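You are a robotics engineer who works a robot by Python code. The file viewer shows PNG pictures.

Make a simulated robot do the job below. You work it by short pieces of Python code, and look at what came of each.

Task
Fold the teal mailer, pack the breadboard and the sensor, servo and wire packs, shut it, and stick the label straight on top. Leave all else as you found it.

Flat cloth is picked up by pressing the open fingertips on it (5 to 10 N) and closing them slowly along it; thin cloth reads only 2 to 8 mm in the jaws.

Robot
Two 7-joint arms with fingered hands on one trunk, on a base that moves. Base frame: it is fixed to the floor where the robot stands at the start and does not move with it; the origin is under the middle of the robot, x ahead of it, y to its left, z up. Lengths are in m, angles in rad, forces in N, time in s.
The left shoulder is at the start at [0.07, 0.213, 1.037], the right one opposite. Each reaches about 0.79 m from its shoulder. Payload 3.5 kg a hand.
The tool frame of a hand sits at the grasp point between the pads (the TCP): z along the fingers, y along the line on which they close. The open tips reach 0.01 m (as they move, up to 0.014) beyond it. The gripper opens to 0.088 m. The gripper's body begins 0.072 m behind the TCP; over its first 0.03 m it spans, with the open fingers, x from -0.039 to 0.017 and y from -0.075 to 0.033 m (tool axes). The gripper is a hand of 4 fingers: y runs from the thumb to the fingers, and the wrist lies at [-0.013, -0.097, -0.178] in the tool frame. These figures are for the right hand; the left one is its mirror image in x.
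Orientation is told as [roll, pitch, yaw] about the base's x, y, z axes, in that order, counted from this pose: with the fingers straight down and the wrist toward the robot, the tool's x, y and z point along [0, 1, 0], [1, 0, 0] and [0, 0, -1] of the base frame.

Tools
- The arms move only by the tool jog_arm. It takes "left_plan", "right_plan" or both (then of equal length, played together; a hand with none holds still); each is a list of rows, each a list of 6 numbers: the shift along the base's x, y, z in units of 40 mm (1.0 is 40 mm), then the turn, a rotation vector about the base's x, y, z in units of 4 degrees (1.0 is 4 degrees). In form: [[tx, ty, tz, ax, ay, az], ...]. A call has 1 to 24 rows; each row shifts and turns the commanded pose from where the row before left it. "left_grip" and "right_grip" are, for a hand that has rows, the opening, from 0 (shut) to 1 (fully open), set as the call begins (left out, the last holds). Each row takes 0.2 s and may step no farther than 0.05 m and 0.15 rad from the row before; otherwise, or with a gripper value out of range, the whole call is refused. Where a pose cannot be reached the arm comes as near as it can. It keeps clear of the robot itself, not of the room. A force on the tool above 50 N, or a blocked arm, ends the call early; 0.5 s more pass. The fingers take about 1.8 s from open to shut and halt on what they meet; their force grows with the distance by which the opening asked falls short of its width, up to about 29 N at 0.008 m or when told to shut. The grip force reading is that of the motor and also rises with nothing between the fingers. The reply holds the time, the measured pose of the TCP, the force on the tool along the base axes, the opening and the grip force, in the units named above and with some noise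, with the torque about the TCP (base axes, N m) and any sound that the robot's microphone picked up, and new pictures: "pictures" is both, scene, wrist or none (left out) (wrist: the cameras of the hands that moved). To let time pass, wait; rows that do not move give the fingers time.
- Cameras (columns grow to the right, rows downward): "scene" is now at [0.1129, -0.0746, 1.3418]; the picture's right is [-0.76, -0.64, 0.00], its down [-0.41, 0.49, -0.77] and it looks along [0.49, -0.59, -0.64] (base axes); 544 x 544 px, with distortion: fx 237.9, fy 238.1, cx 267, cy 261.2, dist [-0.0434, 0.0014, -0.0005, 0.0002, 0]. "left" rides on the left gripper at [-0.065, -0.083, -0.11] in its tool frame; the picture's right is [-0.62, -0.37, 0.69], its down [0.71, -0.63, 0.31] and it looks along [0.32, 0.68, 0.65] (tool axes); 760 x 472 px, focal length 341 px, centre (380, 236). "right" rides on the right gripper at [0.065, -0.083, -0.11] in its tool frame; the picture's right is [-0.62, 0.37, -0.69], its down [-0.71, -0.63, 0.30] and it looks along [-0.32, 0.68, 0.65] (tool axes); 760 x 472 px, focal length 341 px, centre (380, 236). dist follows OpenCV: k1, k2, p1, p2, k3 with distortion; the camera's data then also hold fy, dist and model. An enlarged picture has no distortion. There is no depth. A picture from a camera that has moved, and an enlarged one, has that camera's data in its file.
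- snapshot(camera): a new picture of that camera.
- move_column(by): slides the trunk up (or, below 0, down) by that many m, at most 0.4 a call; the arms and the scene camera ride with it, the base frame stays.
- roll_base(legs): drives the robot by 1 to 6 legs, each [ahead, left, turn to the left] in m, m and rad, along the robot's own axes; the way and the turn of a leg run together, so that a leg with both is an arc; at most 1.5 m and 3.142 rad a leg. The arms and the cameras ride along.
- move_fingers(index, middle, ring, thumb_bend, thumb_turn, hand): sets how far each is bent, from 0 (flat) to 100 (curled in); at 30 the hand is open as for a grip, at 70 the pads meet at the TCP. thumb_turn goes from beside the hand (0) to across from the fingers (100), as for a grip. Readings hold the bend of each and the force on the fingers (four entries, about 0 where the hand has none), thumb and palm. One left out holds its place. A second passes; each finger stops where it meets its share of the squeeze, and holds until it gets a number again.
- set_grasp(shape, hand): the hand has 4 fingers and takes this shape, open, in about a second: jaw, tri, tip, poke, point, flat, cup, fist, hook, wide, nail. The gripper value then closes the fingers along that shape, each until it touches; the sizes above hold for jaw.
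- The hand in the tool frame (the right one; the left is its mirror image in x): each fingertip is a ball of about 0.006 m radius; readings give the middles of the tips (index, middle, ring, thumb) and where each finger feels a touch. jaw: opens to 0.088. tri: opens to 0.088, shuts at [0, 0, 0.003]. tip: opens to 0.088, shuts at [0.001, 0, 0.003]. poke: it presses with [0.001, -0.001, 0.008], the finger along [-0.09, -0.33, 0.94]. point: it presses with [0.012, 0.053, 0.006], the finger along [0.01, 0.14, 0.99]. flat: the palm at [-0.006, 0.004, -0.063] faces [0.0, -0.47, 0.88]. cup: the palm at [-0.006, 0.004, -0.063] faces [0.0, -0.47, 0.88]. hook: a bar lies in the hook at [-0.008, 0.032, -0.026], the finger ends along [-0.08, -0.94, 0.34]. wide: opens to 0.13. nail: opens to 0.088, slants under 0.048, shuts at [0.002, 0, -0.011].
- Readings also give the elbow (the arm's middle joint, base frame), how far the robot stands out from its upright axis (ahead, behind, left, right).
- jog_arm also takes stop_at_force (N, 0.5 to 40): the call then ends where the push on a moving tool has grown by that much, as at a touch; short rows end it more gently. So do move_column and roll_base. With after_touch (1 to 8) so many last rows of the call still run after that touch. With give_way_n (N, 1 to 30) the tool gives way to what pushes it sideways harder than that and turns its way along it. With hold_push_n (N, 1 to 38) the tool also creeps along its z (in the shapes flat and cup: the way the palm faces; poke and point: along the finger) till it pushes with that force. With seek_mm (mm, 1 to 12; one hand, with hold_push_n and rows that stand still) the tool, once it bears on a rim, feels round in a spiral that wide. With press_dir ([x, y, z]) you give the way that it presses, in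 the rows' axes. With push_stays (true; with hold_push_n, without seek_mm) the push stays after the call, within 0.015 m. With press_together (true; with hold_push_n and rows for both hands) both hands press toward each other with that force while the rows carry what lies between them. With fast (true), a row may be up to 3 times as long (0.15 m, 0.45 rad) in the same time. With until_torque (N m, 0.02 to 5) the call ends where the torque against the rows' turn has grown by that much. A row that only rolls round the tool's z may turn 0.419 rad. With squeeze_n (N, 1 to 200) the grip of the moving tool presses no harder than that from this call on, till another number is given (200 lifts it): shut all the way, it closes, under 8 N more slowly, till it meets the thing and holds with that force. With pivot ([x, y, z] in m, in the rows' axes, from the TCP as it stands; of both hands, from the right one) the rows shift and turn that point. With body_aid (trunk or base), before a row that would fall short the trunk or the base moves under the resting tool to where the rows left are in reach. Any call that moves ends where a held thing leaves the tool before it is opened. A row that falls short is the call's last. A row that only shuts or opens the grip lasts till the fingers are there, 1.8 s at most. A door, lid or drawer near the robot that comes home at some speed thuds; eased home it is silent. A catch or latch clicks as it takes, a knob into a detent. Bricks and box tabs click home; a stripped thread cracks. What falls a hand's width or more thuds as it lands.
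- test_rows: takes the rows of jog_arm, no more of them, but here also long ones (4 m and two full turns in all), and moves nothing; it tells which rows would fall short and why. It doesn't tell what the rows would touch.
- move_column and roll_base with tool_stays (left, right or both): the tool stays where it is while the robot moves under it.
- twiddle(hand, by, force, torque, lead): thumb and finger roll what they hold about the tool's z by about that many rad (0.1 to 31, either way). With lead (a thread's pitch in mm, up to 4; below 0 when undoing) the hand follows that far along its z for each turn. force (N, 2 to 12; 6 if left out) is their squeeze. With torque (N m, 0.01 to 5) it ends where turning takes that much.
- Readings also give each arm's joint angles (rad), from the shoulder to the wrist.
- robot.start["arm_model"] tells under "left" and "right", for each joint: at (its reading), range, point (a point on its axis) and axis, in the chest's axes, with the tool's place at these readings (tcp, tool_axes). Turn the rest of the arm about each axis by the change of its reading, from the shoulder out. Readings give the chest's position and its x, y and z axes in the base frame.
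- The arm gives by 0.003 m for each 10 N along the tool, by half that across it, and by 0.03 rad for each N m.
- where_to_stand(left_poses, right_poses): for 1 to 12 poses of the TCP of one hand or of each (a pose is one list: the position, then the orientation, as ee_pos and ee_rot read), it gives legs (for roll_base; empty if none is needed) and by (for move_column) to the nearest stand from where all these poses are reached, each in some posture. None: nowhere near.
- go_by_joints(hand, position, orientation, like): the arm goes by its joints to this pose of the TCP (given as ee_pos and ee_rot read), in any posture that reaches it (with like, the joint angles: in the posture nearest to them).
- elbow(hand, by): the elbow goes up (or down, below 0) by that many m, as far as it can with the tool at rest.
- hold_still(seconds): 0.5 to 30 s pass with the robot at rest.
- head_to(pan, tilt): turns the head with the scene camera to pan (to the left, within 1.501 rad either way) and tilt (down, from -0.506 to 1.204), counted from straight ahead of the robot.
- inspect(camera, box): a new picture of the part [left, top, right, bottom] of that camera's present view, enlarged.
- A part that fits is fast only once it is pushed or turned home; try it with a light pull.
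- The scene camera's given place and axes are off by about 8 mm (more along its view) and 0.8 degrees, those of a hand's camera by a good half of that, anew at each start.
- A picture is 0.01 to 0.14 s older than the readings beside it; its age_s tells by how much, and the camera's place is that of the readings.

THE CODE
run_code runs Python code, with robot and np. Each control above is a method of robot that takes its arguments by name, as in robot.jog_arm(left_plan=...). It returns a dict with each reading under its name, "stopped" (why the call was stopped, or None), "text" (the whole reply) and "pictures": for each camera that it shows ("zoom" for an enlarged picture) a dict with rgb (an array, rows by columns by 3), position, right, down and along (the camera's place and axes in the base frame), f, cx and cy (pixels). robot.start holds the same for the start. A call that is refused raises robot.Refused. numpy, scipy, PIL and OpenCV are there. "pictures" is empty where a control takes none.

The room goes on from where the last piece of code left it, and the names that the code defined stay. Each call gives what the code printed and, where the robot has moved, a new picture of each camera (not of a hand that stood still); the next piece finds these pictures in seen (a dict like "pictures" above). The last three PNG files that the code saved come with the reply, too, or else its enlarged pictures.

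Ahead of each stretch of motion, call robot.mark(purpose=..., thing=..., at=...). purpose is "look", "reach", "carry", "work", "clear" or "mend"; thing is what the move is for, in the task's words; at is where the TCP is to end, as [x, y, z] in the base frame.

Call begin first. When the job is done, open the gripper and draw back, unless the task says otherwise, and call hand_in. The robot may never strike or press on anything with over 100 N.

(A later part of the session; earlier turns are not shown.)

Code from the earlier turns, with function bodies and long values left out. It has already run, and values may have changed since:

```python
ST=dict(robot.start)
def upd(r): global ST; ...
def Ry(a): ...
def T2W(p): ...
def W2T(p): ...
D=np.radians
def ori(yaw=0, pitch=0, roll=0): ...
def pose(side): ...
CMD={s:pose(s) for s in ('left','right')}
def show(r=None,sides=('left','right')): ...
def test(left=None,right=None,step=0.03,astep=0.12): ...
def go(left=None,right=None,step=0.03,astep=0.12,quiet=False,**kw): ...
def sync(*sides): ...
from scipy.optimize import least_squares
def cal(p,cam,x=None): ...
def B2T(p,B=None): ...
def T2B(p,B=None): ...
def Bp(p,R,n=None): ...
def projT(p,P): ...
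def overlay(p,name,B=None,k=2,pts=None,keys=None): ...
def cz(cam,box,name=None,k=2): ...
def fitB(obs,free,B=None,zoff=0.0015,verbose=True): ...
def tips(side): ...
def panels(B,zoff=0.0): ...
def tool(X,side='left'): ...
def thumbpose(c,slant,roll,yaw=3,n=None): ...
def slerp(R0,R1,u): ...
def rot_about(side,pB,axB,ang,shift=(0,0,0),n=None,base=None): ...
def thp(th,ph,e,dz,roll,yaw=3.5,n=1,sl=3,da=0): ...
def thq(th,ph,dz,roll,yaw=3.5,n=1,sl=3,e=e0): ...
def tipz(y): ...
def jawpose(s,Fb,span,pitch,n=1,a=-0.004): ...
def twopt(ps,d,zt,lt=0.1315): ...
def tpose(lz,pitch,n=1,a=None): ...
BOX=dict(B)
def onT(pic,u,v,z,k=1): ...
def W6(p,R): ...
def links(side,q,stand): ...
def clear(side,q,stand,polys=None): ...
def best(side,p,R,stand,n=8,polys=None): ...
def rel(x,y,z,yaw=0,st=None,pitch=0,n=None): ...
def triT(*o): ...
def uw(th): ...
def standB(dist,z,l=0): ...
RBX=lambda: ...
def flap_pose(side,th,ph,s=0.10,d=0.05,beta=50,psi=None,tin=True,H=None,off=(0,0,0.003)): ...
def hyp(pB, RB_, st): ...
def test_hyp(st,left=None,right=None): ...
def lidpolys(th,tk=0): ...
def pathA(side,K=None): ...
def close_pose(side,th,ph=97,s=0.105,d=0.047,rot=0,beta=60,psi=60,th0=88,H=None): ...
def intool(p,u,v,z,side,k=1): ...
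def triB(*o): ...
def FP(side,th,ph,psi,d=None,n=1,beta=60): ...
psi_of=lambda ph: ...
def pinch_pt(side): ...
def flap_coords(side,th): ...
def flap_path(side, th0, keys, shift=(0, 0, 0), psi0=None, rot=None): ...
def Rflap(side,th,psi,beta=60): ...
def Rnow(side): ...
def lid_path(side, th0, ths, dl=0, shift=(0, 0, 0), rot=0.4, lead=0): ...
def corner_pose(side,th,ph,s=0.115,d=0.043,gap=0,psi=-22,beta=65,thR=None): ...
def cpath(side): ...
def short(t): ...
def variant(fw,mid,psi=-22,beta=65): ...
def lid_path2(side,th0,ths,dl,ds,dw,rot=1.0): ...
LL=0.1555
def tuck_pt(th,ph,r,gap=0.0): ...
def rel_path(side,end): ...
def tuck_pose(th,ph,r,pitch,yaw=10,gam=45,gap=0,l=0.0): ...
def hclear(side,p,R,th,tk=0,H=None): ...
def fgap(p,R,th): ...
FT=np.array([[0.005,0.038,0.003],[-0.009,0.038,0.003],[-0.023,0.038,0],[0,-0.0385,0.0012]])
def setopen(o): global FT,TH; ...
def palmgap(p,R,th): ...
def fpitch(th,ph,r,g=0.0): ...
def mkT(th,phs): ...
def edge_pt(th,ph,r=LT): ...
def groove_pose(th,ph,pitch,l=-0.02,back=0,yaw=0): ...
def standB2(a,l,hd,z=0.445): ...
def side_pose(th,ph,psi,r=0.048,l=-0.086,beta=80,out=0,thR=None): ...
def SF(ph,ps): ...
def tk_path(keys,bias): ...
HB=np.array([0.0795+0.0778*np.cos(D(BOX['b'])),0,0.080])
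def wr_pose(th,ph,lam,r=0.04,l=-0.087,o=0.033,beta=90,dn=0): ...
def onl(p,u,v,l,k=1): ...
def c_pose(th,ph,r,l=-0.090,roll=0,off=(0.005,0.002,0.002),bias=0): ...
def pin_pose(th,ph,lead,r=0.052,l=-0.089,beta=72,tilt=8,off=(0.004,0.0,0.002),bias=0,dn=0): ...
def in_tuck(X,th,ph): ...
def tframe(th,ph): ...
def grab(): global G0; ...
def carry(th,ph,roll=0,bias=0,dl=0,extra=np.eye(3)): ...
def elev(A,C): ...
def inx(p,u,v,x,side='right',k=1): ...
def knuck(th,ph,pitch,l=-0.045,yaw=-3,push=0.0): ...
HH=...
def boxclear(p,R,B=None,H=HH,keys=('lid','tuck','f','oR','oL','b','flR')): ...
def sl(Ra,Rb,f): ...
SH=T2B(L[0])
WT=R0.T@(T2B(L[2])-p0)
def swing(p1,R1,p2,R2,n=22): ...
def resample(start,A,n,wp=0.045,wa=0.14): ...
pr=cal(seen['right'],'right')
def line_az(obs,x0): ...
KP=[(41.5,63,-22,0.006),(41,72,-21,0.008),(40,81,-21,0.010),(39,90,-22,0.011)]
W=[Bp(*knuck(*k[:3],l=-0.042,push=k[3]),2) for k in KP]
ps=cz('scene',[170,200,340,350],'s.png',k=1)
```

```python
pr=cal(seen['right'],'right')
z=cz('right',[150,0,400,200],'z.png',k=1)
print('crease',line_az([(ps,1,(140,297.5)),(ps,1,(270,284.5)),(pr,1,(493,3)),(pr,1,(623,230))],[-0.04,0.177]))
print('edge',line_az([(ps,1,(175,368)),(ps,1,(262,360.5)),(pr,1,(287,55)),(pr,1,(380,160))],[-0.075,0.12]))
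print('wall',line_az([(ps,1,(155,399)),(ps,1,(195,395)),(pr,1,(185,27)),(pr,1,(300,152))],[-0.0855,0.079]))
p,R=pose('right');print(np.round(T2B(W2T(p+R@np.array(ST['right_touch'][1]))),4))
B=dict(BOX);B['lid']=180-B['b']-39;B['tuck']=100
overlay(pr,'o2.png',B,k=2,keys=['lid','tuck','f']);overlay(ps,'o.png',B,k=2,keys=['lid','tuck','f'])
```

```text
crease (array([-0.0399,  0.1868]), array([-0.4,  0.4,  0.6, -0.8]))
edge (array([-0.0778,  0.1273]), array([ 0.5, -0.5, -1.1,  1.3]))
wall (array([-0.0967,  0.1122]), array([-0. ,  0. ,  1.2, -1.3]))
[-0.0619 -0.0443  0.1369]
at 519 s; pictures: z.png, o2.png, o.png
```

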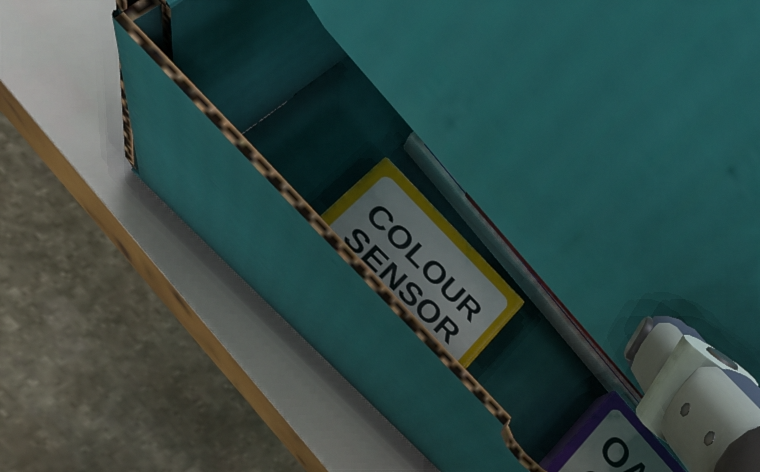

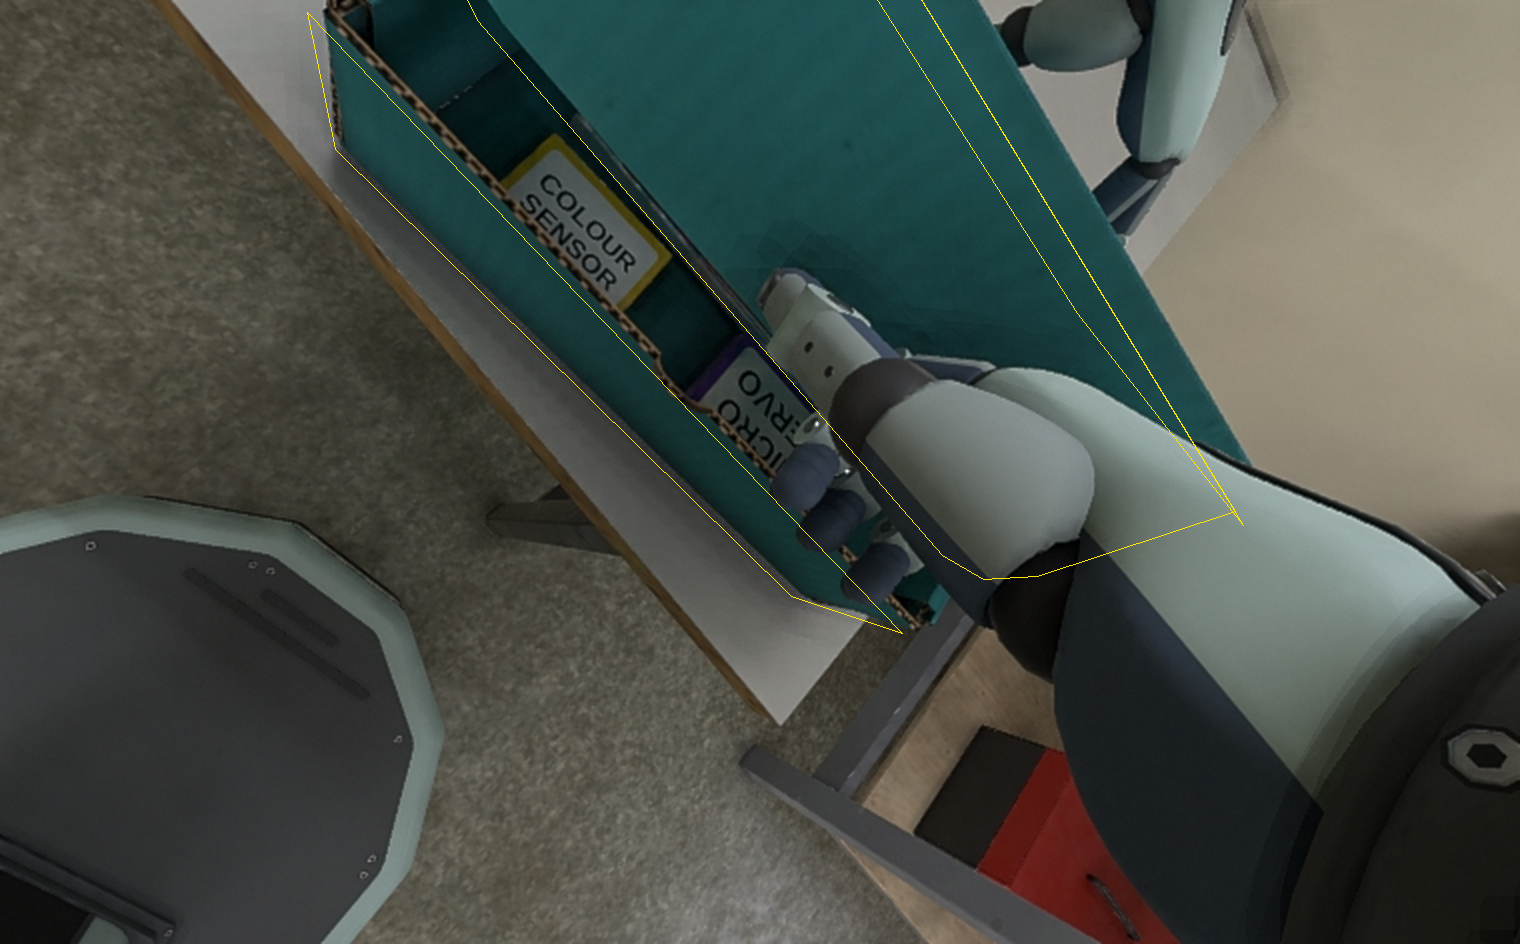

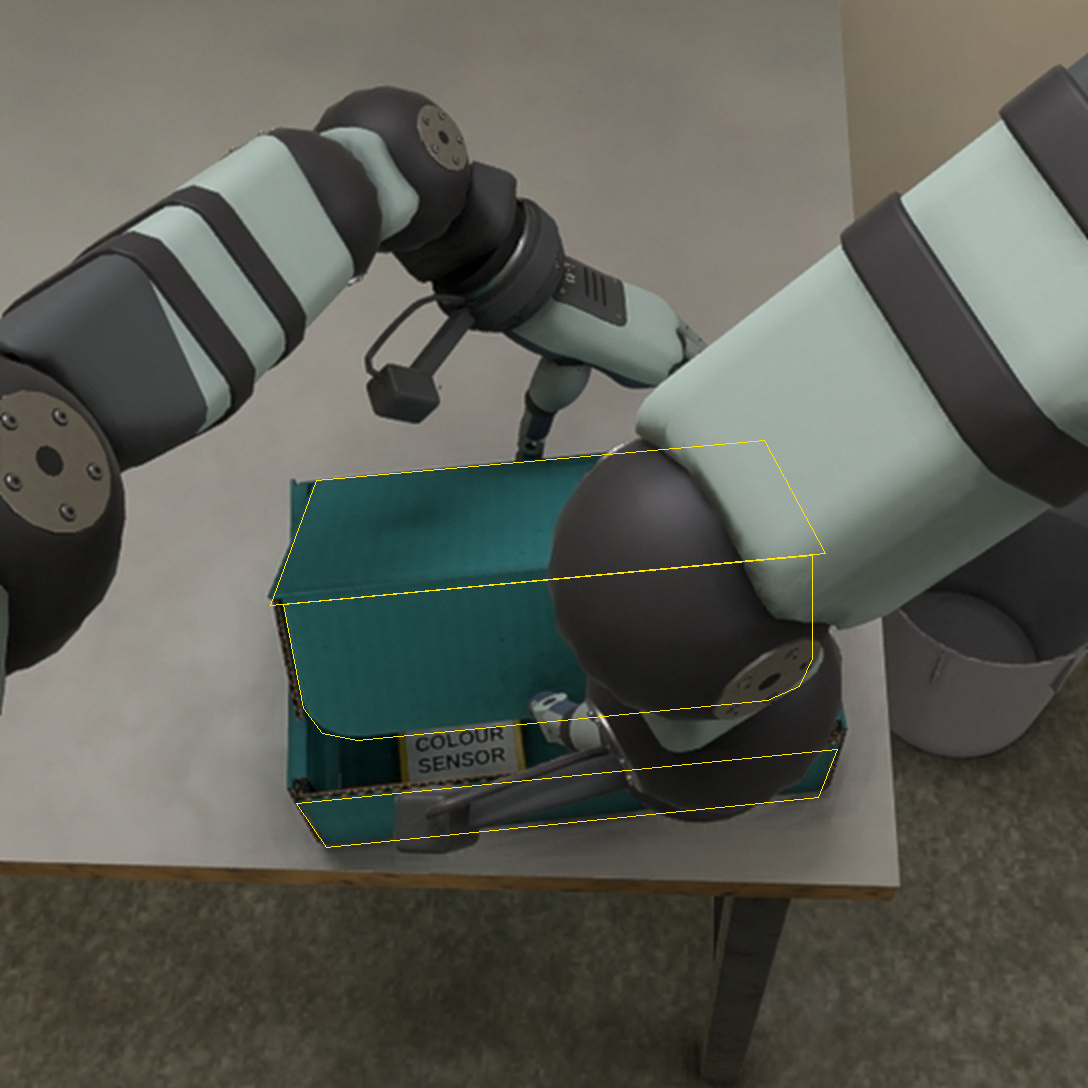

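```python
obs=[(pr,2,'f',1,(341,144)),(pr,2,'f',2,(333,10)),(pr,2,'f',3,(918,624)),(pr,2,'f',0,(800,592)),(ps,2,'f',1,(326,845)),(ps,2,'f',2,(297,798)),(ps,2,'lid',1,(315,479)),(ps,2,'lid',2,(270,597)),(ps,2,'f',0,(820,796))]
B2=fitB(obs,['n','t','yaw','lid','f'],BOX);print(180-B2['b']-B2['lid'])
BOX.update({k:B2[k] for k in('n','t','yaw','lid','f')})
P=panels(BOX);print(np.round([T2B(x) for x in P['f']],4))
th0=180-BOX['b']-BOX['lid'];p,R=pose('right');tc=T2B(W2T(p+R@np.array(ST['right_touch'][1])));d=tc-(HB+LL*uw(th0)[0]);r0=np.hypot(d[0],d[2]);ph0=th0-elev(d,np.zeros(3))+1.7;print(th0,ph0,r0,np.round(tc,4))
CK=np.array([-0.008,0.0528,-0.0363]);RK=0.008;al0=90-(ph0-th0)-22
Rk0=Rnow('right');pk0=T2B(W2T(CMD['right'][0]))
def kn2(th,ph,dp):
    R=Ry(D(dp))@Rk0;an=90-(ph-th)-22-dp;r=r0-RK*D(al0-an);u,w=uw(th);n=np.sin(D(ph))*u-np.cos(D(ph))*w
    return edge_pt(th,ph,r)+(0.0015+RK)*n+[0,tc[1],0]-R@CK,R
e0=pk0-kn2(th0,ph0,0)[0];print('e0',np.round(e0,4))
HH[0,:3]=CK;HH[1,:3]=[-0.008,0.046,-0.0145]
KQ=[(37,103,6),(33,104,13),(29,104,20),(25.5,103,25),(22,100,28),(19.5,94.5,29)]
for k in KQ:
    p,R=kn2(*k);p=p+e0;B=dict(BOX);B['lid']=180-B['b']-k[0];B['tuck']=k[1]
    seg=np.array([[*(CK+(HH[1,:3]-CK)*f),0.008] for f in np.linspace(0,1,6)])
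    print(k,np.round(p,4),boxclear(p,R,B,H=np.r_[seg,HH[2:]],keys=('f','oR')),boxclear(p,R,B,H=HH[7:],keys=('lid','tuck')),np.round(edge_pt(k[0],k[1]),4))
t=test(right=[Bp(kn2(*k)[0]+e0,kn2(*k)[1],2) for k in KQ])
```

```text
fit {'n': 0.106, 't': 0.1669, 'yaw': 7.9022, 'lid': 50.6297, 'f': 87.7528} res [ 1.   3.  -2.3 -1.2 -2.5 -1.1 -1.5  0.3  1.6 -1.1  0.9 -2.8  1.4  1.7  0.8 -0.1 -0.3 -2.7]
40.810378070006976
[[-0.0795 -0.1205  0.0015]
 [-0.0795  0.1205  0.0015]
 [-0.0825  0.1205  0.0789]
 [-0.0825 -0.1205  0.0789]]
40.810378070006976 101.59413702257348 0.052129502307647534 [-0.063  -0.043   0.1369]
e0 [ 0.0003  0.0021 -0.0006]
(37, 103, 6) [-0.1348 -0.0293  0.1234] (0.0281, 'f', 5) (0.0113, 'tuck', 0) [-0.0718  0.      0.1083]
(33, 104, 13) [-0.1371 -0.0293  0.1214] (0.0215, 'f', 5) (0.0107, 'tuck', 0) [-0.0722  0.      0.0971]
(29, 104, 20) [-0.1387 -0.0293  0.1197] (0.0165, 'f', 5) (0.0099, 'tuck', 0) [-0.0731  0.      0.0863]
(25.5, 103, 25) [-0.1399 -0.0293  0.1168] (0.0119, 'f', 3) (0.0044, 'tuck', 2) [-0.0744  0.      0.0771]
(22, 100, 28) [-0.1425 -0.0293  0.1117] (0.0063, 'f', 2) (0.0017, 'tuck', 2) [-0.0776  0.      0.0683]
(19.5, 94.5, 29) [-0.1469 -0.0293  0.1072] (0.0029, 'f', 0) (0.0033, 'tuck', 2) [-0.0836  0.      0.0628]
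TEST {'right': 12} every row is in reach
right fingertips at the last pose, as now bent (base frame): [[0.21, -0.838, 0.873], [0.203, -0.853, 0.867], [0.2, -0.868, 0.875], [0.241, -0.811, 0.876]]
at 519 s; pictures: scene
```

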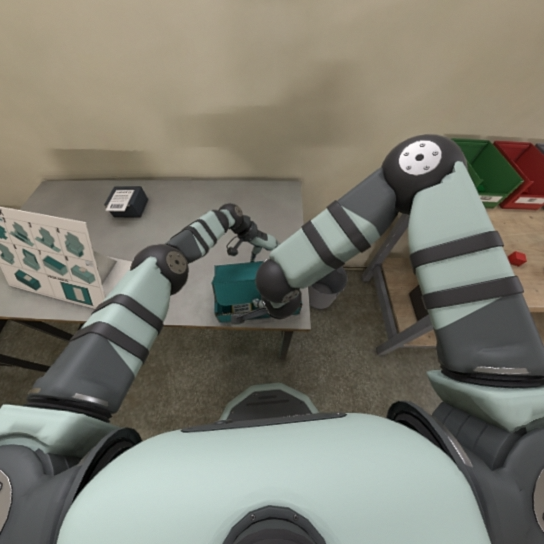

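```python
KQ=[(37,103,5),(33,104,11),(29,104,17),(25.5,103,21),(22.5,100.5,24),(20.5,98.5,25)]
W=[Bp(kn2(*k)[0]+e0,kn2(*k)[1],n) for k,n in zip(KQ,[1,1,1,1,1,1])]
robot.mark(purpose='work',thing='tuck of the teal mailer',at=[float(x) for x in W[-1][0]])
r=go(right=W,stop_at_force=6)
show(sides=('left',));print(ST['right_fingertips'])
ps=cz('scene',[170,200,340,350],'s.png',k=1)
```

```text
right T [-0.0353  0.1176  0.1041] rpy [-1.7 46.6  3.5] err [-2.  -0.3 -0.2] F [-1.7  0.2  1.3] w 0.0399 ff [0.1, 2.1, 0.1, 0.1, 0.0, 0.0] q [ 1.79  0.13  0.97  1.86  0.96 -0.22  0.15] elb [ 0.03 -0.07  0.5 ]
  + left_touch [[-0.0102, 0.0464, 0.0043], None, None, None]
  + right_touch [None, [-0.0081, 0.0606, -0.0395], None, None]
  + right joints allow a turn about the tool's z of [0.698, -2.793]
left T [0.2065 0.1429 0.0608] rpy [ -7.4   0.5 -84.6] err [2.  1.  0.1] F [ 0.8  0.8 -0.6] w 0.0778 ff [2.0, 0.0, 0.1, 0.0, 0.0, 0.0] q [ 1.4  -0.13  0.57  0.48 -0.1  -0.99 -1.43] elb [-0.03  0.31  0.37]
[[0.0072, 0.0278, -0.014], [-0.0078, 0.0312, -0.0088], [-0.0246, 0.0258, -0.0135], [0.0407, 0.0402, -0.035]]
at 520 s; pictures: scene, right, s.png
```

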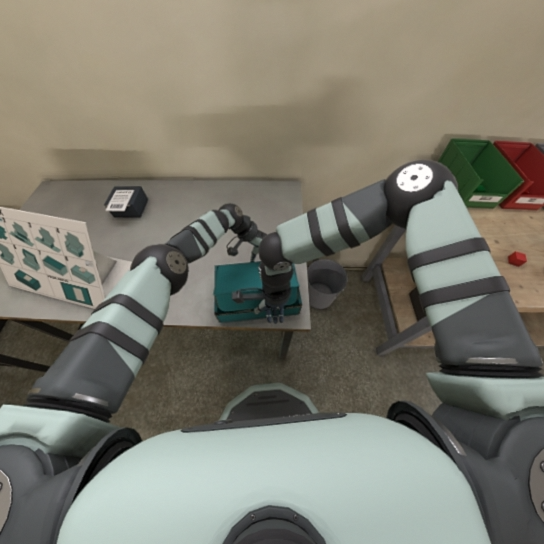

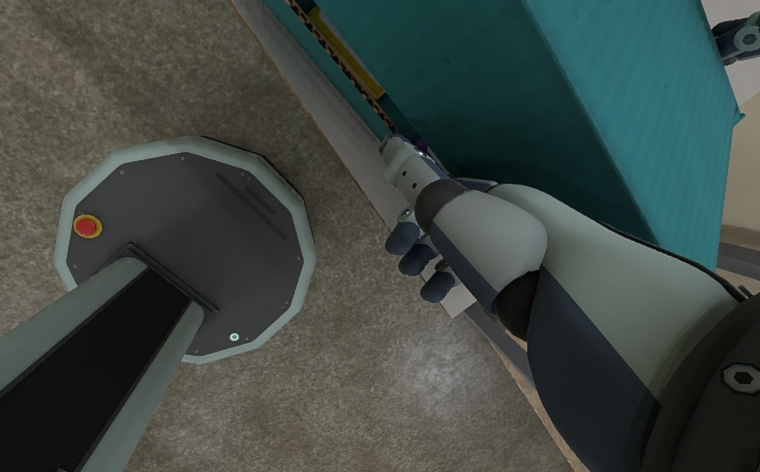

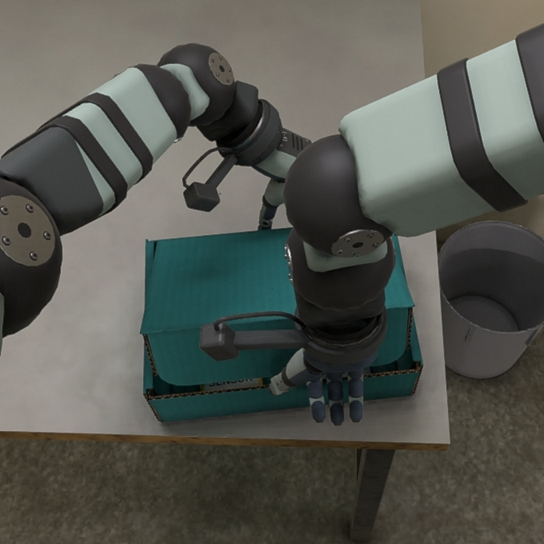

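```python
pr=cal(seen['right'],'right')
obs=[(ps,1,'lid',2,(140,333)),(ps,1,'lid',3,(415,305.5)),(ps,1,'tuck',4,(178,386.5)),(ps,1,'f',1,(163,422)),(ps,1,'f',2,(148.5,399)),(ps,1,'f',3,(418,371)),(ps,1,'lid',1,(157,240)),(ps,1,'f',0,(410,397))]
B=dict(BOX);B['lid']=180-B['b']-24;B['tuck']=100
B2=fitB(obs,['n','t','yaw','lid','tuck'],B);th=180-B2['b']-B2['lid'];print(th,edge_pt(th,B2['tuck']))
p,R=pose('right');tc=T2B(W2T(p+R@np.array(ST['right_touch'][1])),B2);d=tc-(HB+LL*uw(th)[0]);print(np.round(tc,4),np.hypot(d[0],d[2]),th-elev(d,np.zeros(3))+1.7)
overlay(pr,'o2.png',B2,k=2,keys=['lid','tuck','f']);overlay(ps,'o.png',B2,k=2,keys=['lid','tuck','f'])
```

```text
fit {'n': 0.1046, 't': 0.1682, 'yaw': 7.6366, 'lid': 61.5119, 'tuck': 98.0124} res [-0.5 -1.  -2.1  0.2  4.6  0.3 -0.1  0.8 -1.  -1.3 -0.3 -0.4  1.   2.1 -1.5  0.7]
29.928152693154367 [-0.08    0.      0.0912]
[-0.0756 -0.0435  0.0873] 0.07372362928748875 104.00717326849399
at 520 s; pictures: o2.png, o.png
```

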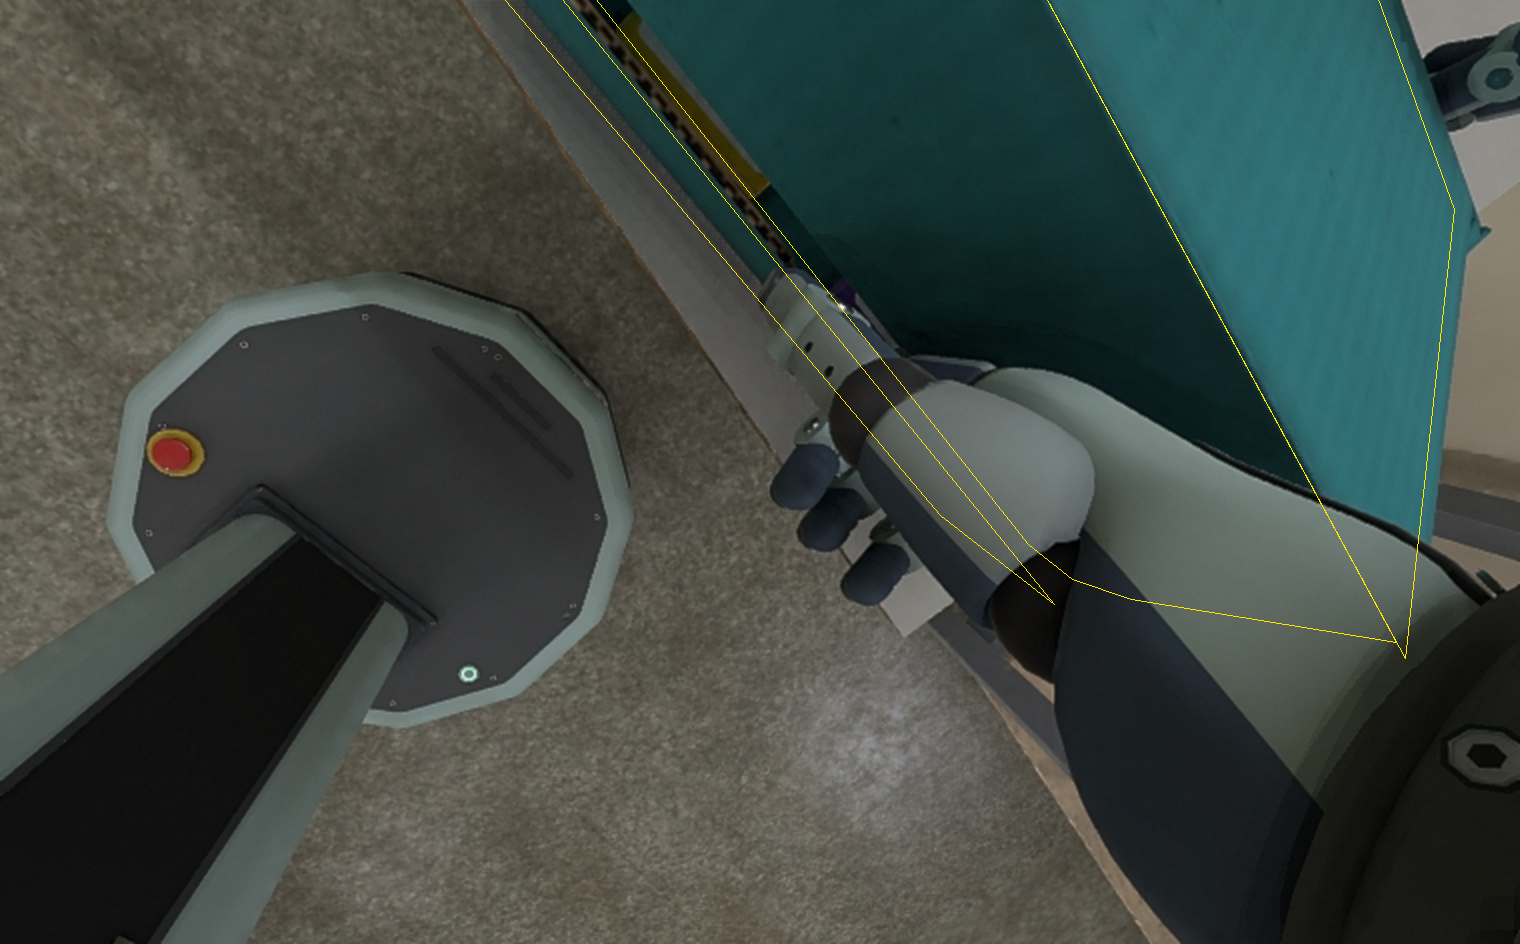

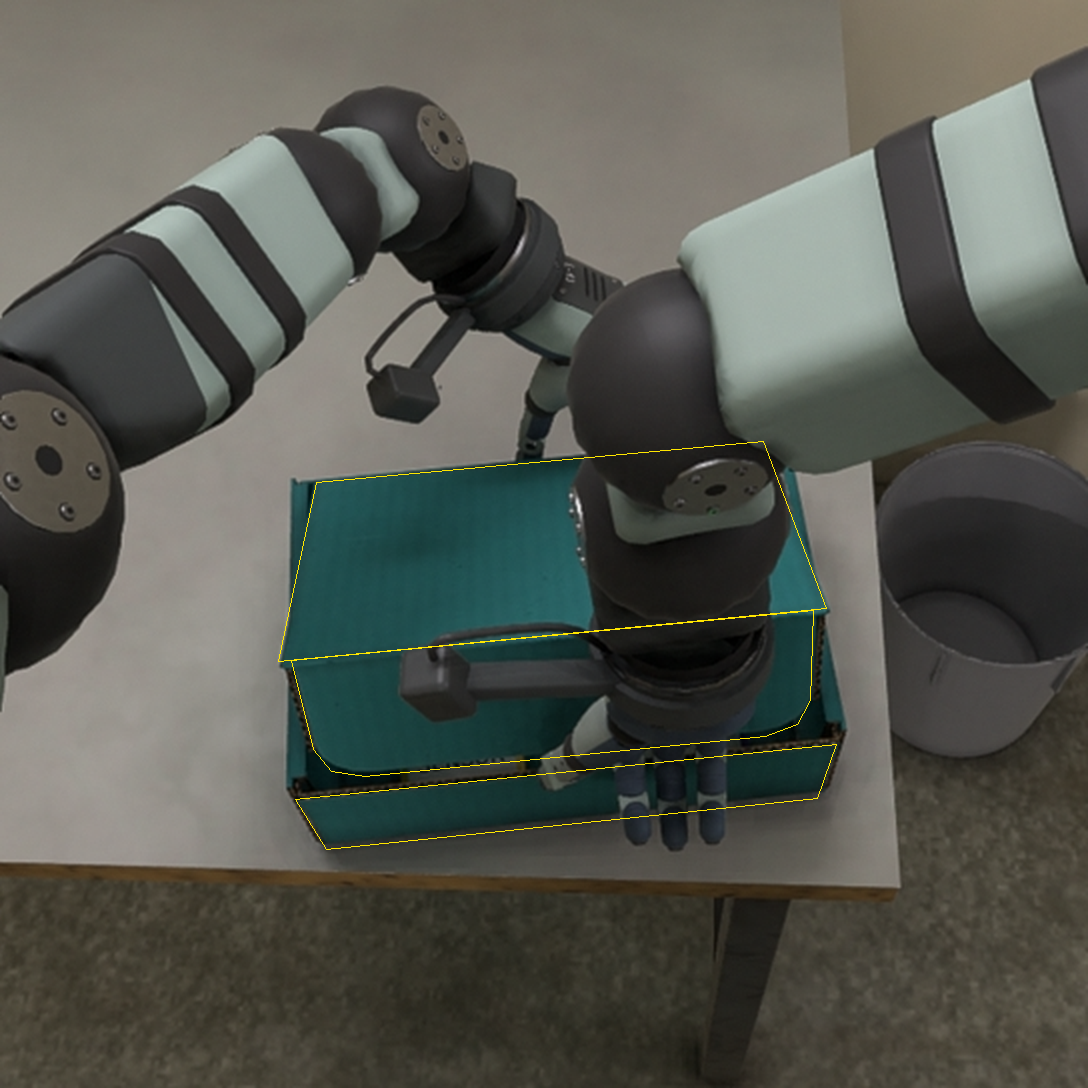

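```python
BOX.update({k:B2[k] for k in('n','t','yaw','lid')});BOX['tuck']=104
sync('right')
p0=T2B(W2T(CMD['right'][0]));R0=Rnow('right')
setopen(0.056);LT_=-0.042
for YW,GM in ((0,0),(8,15)):
    ks=[(37,60,0.042),(35,75,0.042),(34,90,0.041),(32,104,0.040),(26,104,0.039),(20,99,0.038)]
    PS=[]
    for th,ph,r_ in ks:
        pt=fpitch(th,ph,r_,0.001);p,R=tuck_pose(th,ph,r_,pt,YW,GM,0,LT_);PS.append((p,R))
        print(th,ph,round(pt,1),np.round(p,3),palmgap(p,R,th)[0],np.round([(p+R@t_-HB)@uw(th)[0] for t_ in FT[:3]],3),np.round(p+R@WT,3),round(float(np.linalg.norm(p+R@WT-SH)),3))
    BK=[(p0+[-0.035,0,0.012],ori(-3,-42)),(p0+[-0.048,0,0.055],ori(-2,-32)),(np.array([-0.15,-0.035,0.215]),ori(0,-22)),(np.array([-0.075,-0.04,0.225]),ori(YW/2,-2)@Ry(D(GM/2)))]
    t=test(right=[Bp(*x) for x in BK+PS])
```

```text
37 60 1.4 [-0.05  -0.042  0.166] 0.0455 [0.128 0.128 0.13 ] [-0.142 -0.053  0.341] 0.322
35 75 10.0 [-0.049 -0.042  0.155] 0.041 [0.124 0.124 0.126] [-0.167 -0.053  0.314] 0.313
34 90 13.9 [-0.044 -0.042  0.147] 0.0366 [0.116 0.116 0.118] [-0.171 -0.053  0.298] 0.317
32 104 15.4 [-0.037 -0.042  0.137] 0.0335 [0.106 0.106 0.108] [-0.169 -0.053  0.285] 0.325
26 104 20.2 [-0.042 -0.042  0.125] 0.0343 [0.105 0.105 0.107] [-0.186 -0.053  0.261] 0.327
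20 99 25.1 [-0.049 -0.042  0.113] 0.0361 [0.108 0.108 0.11 ] [-0.203 -0.053  0.236] 0.33
TEST {'right': 19} right hand would fall short: row 18, 19 (row 18: the arm would meet the robot's body; short by 0.003 m and 0.017 rad; another posture of the arm reaches the last pose; with body_aid the robot looks for a place from which the rows are in reach)
right fingertips at the last pose, as now bent (base frame): [[0.295, -0.865, 0.917], [0.296, -0.881, 0.913], [0.287, -0.895, 0.915], [0.304, -0.832, 0.94]]
37 60 3.0 [-0.05  -0.038  0.167] 0.0401 [0.132 0.128 0.126] [-0.138 -0.107  0.331] 0.308
35 75 11.5 [-0.05  -0.038  0.156] 0.0344 [0.128 0.123 0.121] [-0.16  -0.11   0.303] 0.3
34 90 15.3 [-0.044 -0.038  0.147] 0.0296 [0.119 0.115 0.113] [-0.164 -0.111  0.287] 0.305
32 104 16.9 [-0.038 -0.038  0.138] 0.0258 [0.109 0.105 0.103] [-0.161 -0.112  0.273] 0.314
26 104 21.8 [-0.043 -0.038  0.125] 0.0262 [0.108 0.104 0.102] [-0.177 -0.114  0.249] 0.316
20 99 26.7 [-0.049 -0.038  0.114] 0.0275 [0.111 0.107 0.104] [-0.194 -0.115  0.225] 0.32
TEST {'right': 20} every row is in reach
right fingertips at the last pose, as now bent (base frame): [[0.293, -0.862, 0.919], [0.299, -0.875, 0.913], [0.293, -0.891, 0.91], [0.293, -0.834, 0.951]]
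at 520 s; pictures: scene
```

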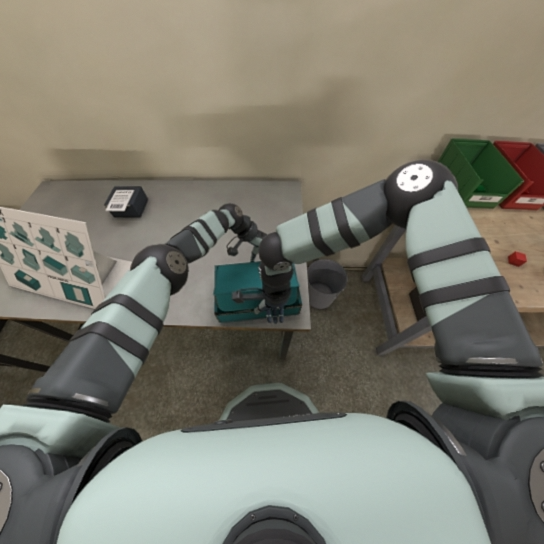

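```python
YW,GM=8,15
BK=[(p0+[-0.035,0,0.012],ori(-3,-43),2),(p0+[-0.047,0,0.052],ori(-2,-34),2),(np.array([-0.155,-0.035,0.205]),ori(1,-23)@Ry(D(3)),2),(np.array([-0.075,-0.04,0.212]),ori(6,-3)@Ry(D(11)),3)]
robot.mark(purpose='mend',thing='tuck of the teal mailer (knuckle slid)',at=[float(x) for x in T2W(B2T(BK[-1][0]))])
r=go(right=[Bp(*x) for x in BK],astep=0.14,step=0.04)
r=upd(robot.set_grasp(shape='jaw',hand='right'));show(r);print(ST['right_fingertips'])
ps=cz('scene',[170,200,340,350],'s.png',k=1)
```

```text
right T [0.0359 0.119  0.2121] rpy [11.   3.4 13.9] err [0.3 0.4 0.1] F [-1.  -0.4 -0.6] w 0.0399 ff [0.1, 0.0, 0.0, 0.1, 0.0, 0.0] q [2.08 0.35 1.07 2.37 1.   0.5  0.3 ] elb [ 0.   -0.14  0.57]
  + right joints allow a turn about the tool's z of [3.665, -3.491]
left T [0.2031 0.1414 0.0622] rpy [ -7.5   0.6 -84.7] err [-1.4 -0.5  1.5] F [-0.1  0.5 -0.2] w 0.0775 ff [0.3, 0.0, 0.0, 0.1, 0.0, 0.0] q [ 1.4  -0.12  0.57  0.48 -0.1  -0.99 -1.43] elb [-0.03  0.31  0.37]
right T [0.0358 0.1193 0.2121] rpy [10.9  3.4 13.9] err [0.2 0.7 0.1] F [-0.6  0.1 -0.1] w 0.0807 ff [0.0, 0.0, 0.0, 0.0, 0.0, 0.0] q [2.08 0.35 1.07 2.37 1.   0.5  0.3 ] elb [ 0.   -0.14  0.57]
[[0.0047, 0.0482, 0.0028], [-0.0093, 0.0483, 0.0031], [-0.0231, 0.0497, -0.0001], [0.0075, -0.0428, 0.0033]]
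at 524 s; pictures: scene, right, s.png
```

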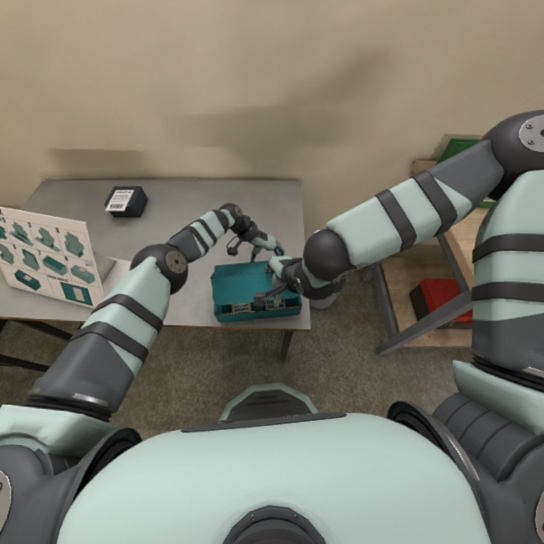

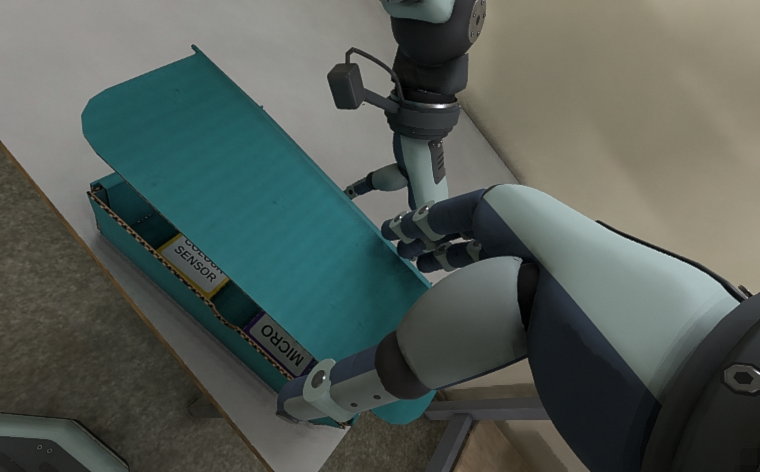

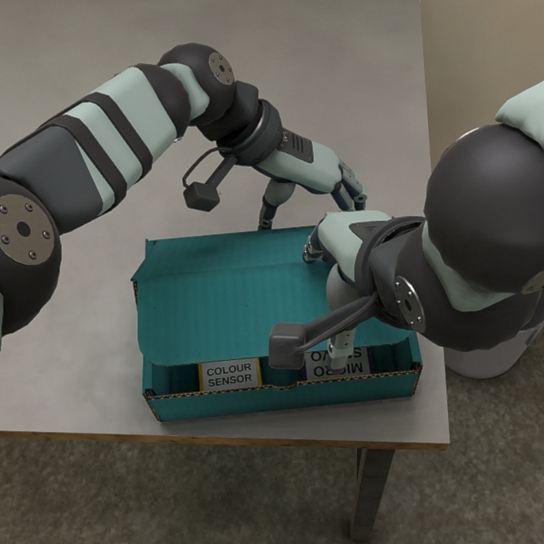

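```python
pr=cal(seen['right'],'right')
obs=[(ps,1,'lid',2,(130,280)),(ps,1,'tuck',4,(163,367)),(ps,1,'f',1,(162,422)),(ps,1,'f',2,(148,398.5)),(ps,1,'f',3,(418,371)),(ps,1,'lid',1,(157,240)),(ps,1,'f',0,(410,397)),(pr,1,'lid',2,(193,45)),(pr,1,'tuck',3,(82,126)),(pr,1,'f',2,(90,192)),(pr,1,'f',1,(99,231)),(pr,1,'f',3,(349,427))]
B=dict(BOX);B['lid']=180-B['b']-44;B['tuck']=58
B2=fitB(obs,['n','t','yaw','lid','tuck'],B);th=180-B2['b']-B2['lid'];print(th)
overlay(pr,'o2.png',B2,k=2,keys=['lid','tuck','f'])
BOX.update({k:B2[k] for k in('n','t','yaw','lid','tuck')});print(np.round(tips('left'),4))
```

```text
fit {'n': 0.1049, 't': 0.1672, 'yaw': 7.5911, 'lid': 44.9487, 'tuck': 60.6649} res [ 1.8  0.8  3.7 -0.7  1.4  0.1  0.  -1.6  0.3 -1.   1.5  1.5 -1.   0.2 -3.5  0.7  2.1 -2.1 -1.2 -1.6  1.6  3.3 -5.2 -2.2]
46.4913406648407
[[ 0.0862 -0.0832  0.0593]
 [ 0.1008 -0.0831  0.0572]
 [ 0.1142 -0.0848  0.0589]
 [ 0.0959  0.0081  0.0604]]
at 524 s; pictures: o2.png
```

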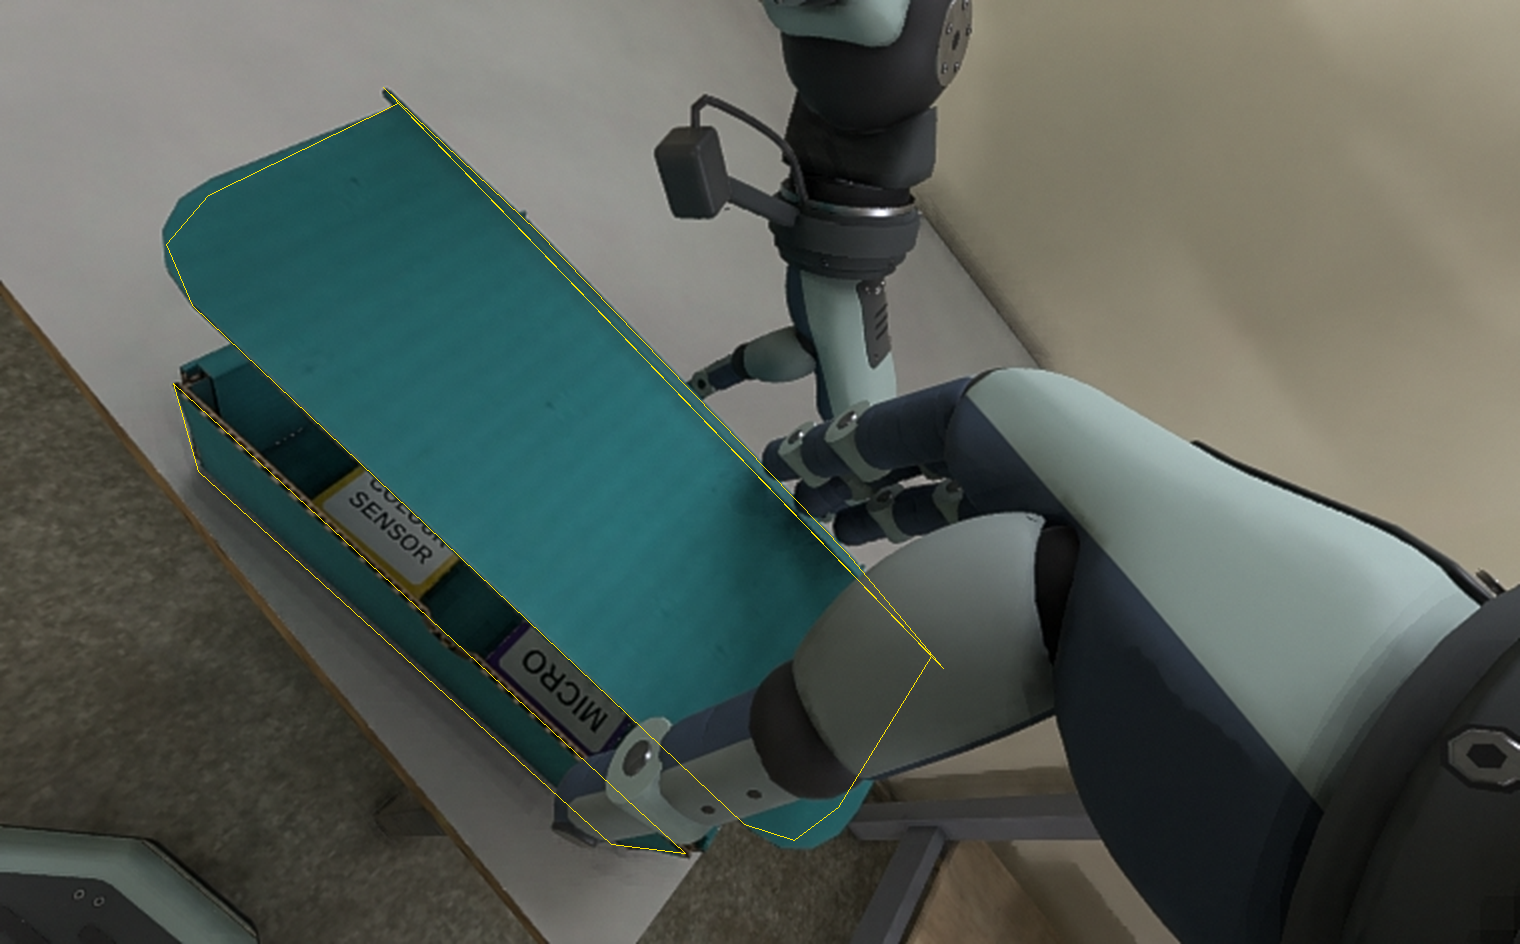

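```python
sync('right');setopen(0.056);YW,GM,LT_=8,15,-0.045
def chold(th,ph,r_,fg=0.002,gap=0,push=0.0):
    pt=fpitch(th,ph,r_,fg);p,R=tuck_pose(th,ph,r_,pt,YW,GM,gap,LT_);return p+[push,0,0],R
pc,Rc_=chold(46.5,61,0.042,0.002);print(np.round(pc,3),fpitch(46.5,61,0.042,0.002),np.round(T2B(W2T(CMD['right'][0])),3))
AP=[(np.array([-0.052,-0.041,0.214]),sl(Rnow('right'),Rc_,0.5),2),(pc+[-0.002,0,0.016],Rc_,1),(pc+[0,0,0.005],Rc_,1)]
for p,R,_ in AP: print(np.round(p+FT@R.T,3).tolist(),round(fgap(p,R,46.5),4))
KF=[(45,63,0.042,0.002,0.0),(42,71,0.042,0.002,0.001),(38.5,81,0.042,0.002,0.002),(35.5,92,0.041,0.002,0.003),(33,101,0.040,0.001,0.003),(30,104,0.039,0.0,0.003)]
KI=[(26,103.5,0.039,0,0.003),(22,101,0.038,0,0.003),(18.5,97,0.037,0,0.002)]
WF=[Bp(*chold(th,ph,r_,fg,0,pu),1) for th,ph,r_,fg,pu in KF];WI=[Bp(*chold(th,ph,r_,fg,0,pu),1) for th,ph,r_,fg,pu in KI]
t=test(right=[Bp(*x) for x in AP]+WF+WI)
if 'every row' in t['text']:
    robot.mark(purpose='reach',thing='tuck of the teal mailer',at=[float(x) for x in T2W(B2T(AP[-1][0]))])
    r=go(right=[Bp(*x) for x in AP],right_grip=0.056/0.088);print(ST['right_fingertips'],in_tuck(tips('right'),46.5,60.7))
```

```text
[-0.034 -0.041  0.188] -5.042527752183431 [-0.075 -0.038  0.212]
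[[-0.019, -0.031, 0.21], [-0.018, -0.045, 0.207], [-0.016, -0.059, 0.206], [-0.086, -0.045, 0.215]] 0.0077
[[-0.004, -0.03, 0.199], [-0.002, -0.044, 0.196], [-0.0, -0.058, 0.195], [-0.07, -0.045, 0.206]] 0.0116
[[-0.002, -0.03, 0.188], [0.0, -0.044, 0.185], [0.002, -0.058, 0.184], [-0.068, -0.045, 0.195]] 0.0054
TEST {'right': 13} every row is in reach
right fingertips at the last pose, as now bent (base frame): [[0.319, -0.866, 0.91], [0.321, -0.88, 0.907], [0.32, -0.894, 0.906], [0.231, -0.861, 0.867]]
right T [0.0763 0.1228 0.1928] rpy [14.9  4.8 15.5] err [-0.1  0.3  0. ] F [1.  0.4 0.6] w 0.0561 ff [0.1, 0.0, 0.0, 0.1, 0.5, 0.0] q [ 1.96  0.49  1.05  2.2   0.83  0.46 -0.04] elb [ 0.   -0.18  0.53]
  + right_touch [None, None, None, [-0.0033, -0.0372, 0.0091]]
  + right joints allow a turn about the tool's z of [2.443, -3.665]
[[0.005, 0.0341, 0.0029], [-0.0086, 0.0351, 0.0025], [-0.0234, 0.0345, -0.0003], [0.0003, -0.0346, 0.0037]] [[-0.0223 -0.0102 -0.03  ]
 [-0.024  -0.0139 -0.0431]
 [-0.0251 -0.0152 -0.058 ]
 [ 0.0421  0.01   -0.0438]]
at 526 s; pictures: scene, right
```

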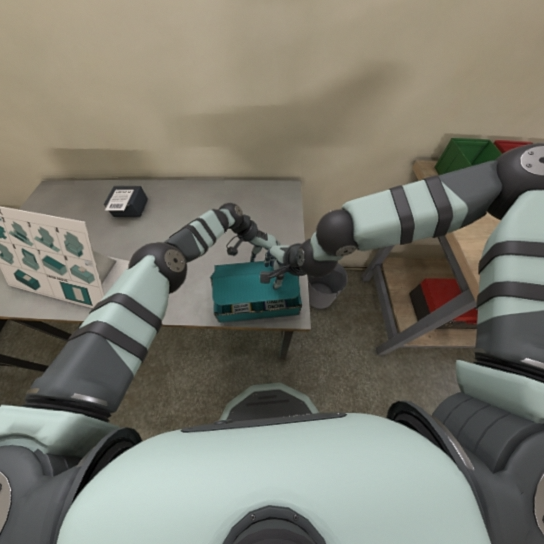

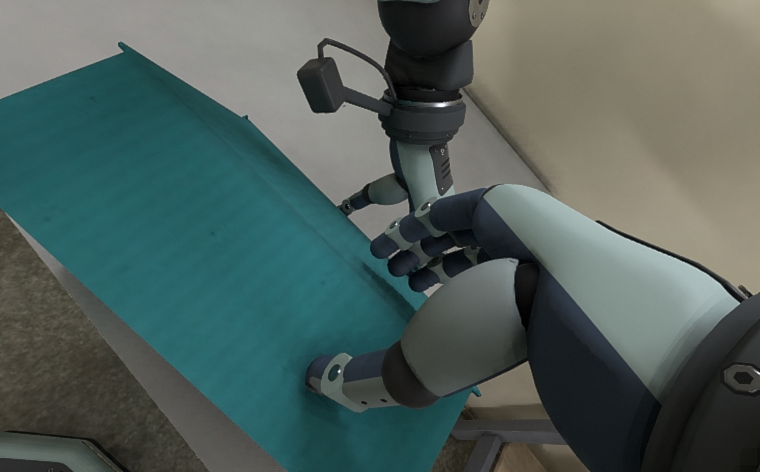

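```python
robot.mark(purpose='work',thing='lid and tuck of the teal mailer',at=[float(x) for x in WF[-1][0]])
r=go(right=WF,stop_at_force=10);show(sides=('left',));print(ST['right_fingertips'],np.round(tips('right'),4))
ps=cz('scene',[170,200,340,350],'s.png',k=1)
```

```text
right T [0.0725 0.1222 0.1336] rpy [ 14.9 -16.2  15.5] err [-2.2  0.2  0.3] F [-4.1  0.   2.4] w 0.059 ff [0.0, 0.2, 0.0, 0.0, 4.5, 0.0] q [ 1.72  0.5   0.7   2.27 -0.07  1.14 -0.79] elb [ 0.02 -0.19  0.46]
  + left_touch [[-0.0099, 0.0466, 0.0028], None, None, None]
  + right_touch [None, None, None, [-0.0008, -0.0324, 0.0044]]
  + right joints allow a turn about the tool's z of [0.0, -2.967]
left T [0.203  0.1414 0.0626] rpy [ -7.4   0.6 -84.5] err [-1.5 -0.4  1.9] F [ 2.3  0.5 -0.2] w 0.0781 ff [1.9, 0.1, 0.0, 0.1, 0.0, 0.0] q [ 1.41 -0.12  0.57  0.5  -0.1  -0.98 -1.42] elb [-0.02  0.31  0.37]
[[0.0055, 0.0327, 0.0029], [-0.0101, 0.0338, 0.0034], [-0.0234, 0.0345, -0.0003], [0.001, -0.0359, 0.0033]] [[-0.0074 -0.03    0.1414]
 [-0.0031 -0.0445  0.1374]
 [-0.0006 -0.0581  0.1377]
 [-0.0717 -0.0432  0.1208]]
at 529 s; pictures: scene, right, s.png
```

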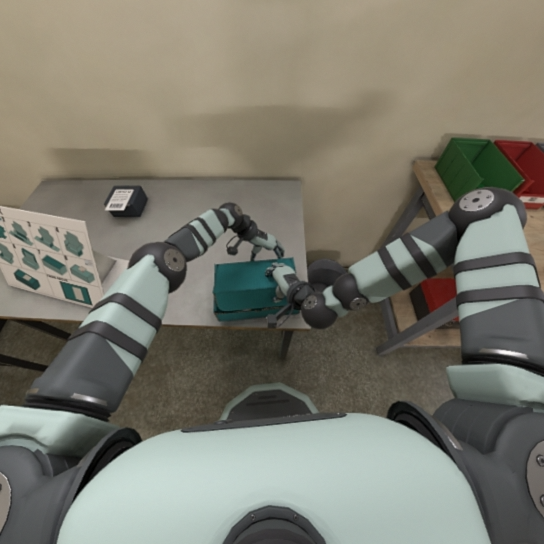

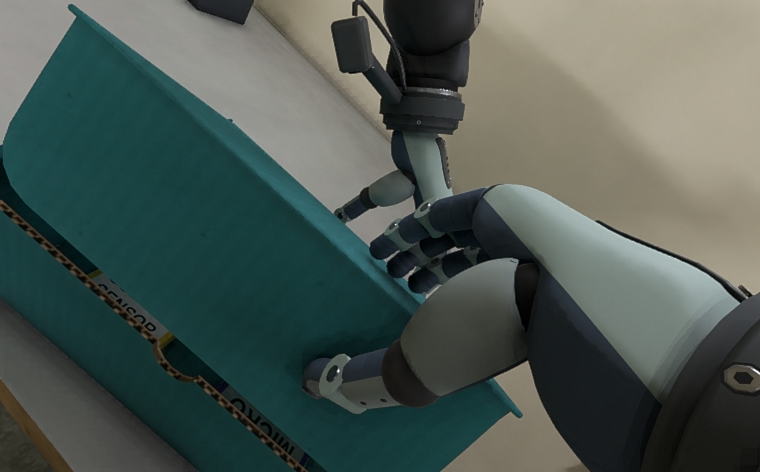

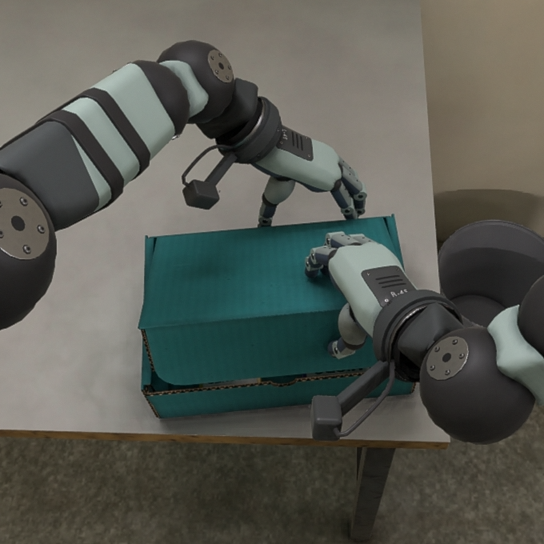

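```python
pr=cal(seen['right'],'right')
obs=[(ps,1,'lid',2,(138,328)),(ps,1,'tuck',4,(178,385)),(ps,1,'f',1,(161,418)),(ps,1,'f',2,(147,395)),(ps,1,'lid',1,(156,236)),(ps,1,'lid',0,(384,216)),(ps,1,'f',0,(410,394)),(pr,1,'lid',2,(71,8)),(pr,1,'lid',3,(520,416)),(pr,1,'tuck',4,(19,198))]
B=dict(BOX);B['lid']=180-B['b']-30;B['tuck']=102
B2=fitB(obs,['n','t','yaw','lid','tuck'],B);th=180-B2['b']-B2['lid'];print(th,edge_pt(th,B2['tuck']))
p,R=pose('right');tc=T2B(W2T(p+R@np.array(ST['right_touch'][3])),B2);d=tc-(HB+LL*uw(th)[0]);print(np.round(tc,4),np.hypot(d[0],d[2]),th-elev(d,np.zeros(3))+2.2)
overlay(pr,'o2.png',B2,k=2,keys=['lid','tuck','f'])
```

```text
fit {'n': 0.1069, 't': 0.1683, 'yaw': 7.5063, 'lid': 61.9012, 'tuck': 95.6953} res [ 0.5 -0.1  3.4  0.1  0.9  0.6 -0.6 -1.9  1.4  1.9 -2.7  2.  -2.1  0.1  0.1  0.4 -0.3  0.  -0.  -1. ]
29.538837811196373 [-0.0827  0.      0.0913]
[-0.0698 -0.045   0.1203] 0.03970985638355149 98.04113208818042
at 529 s; pictures: o2.png
```

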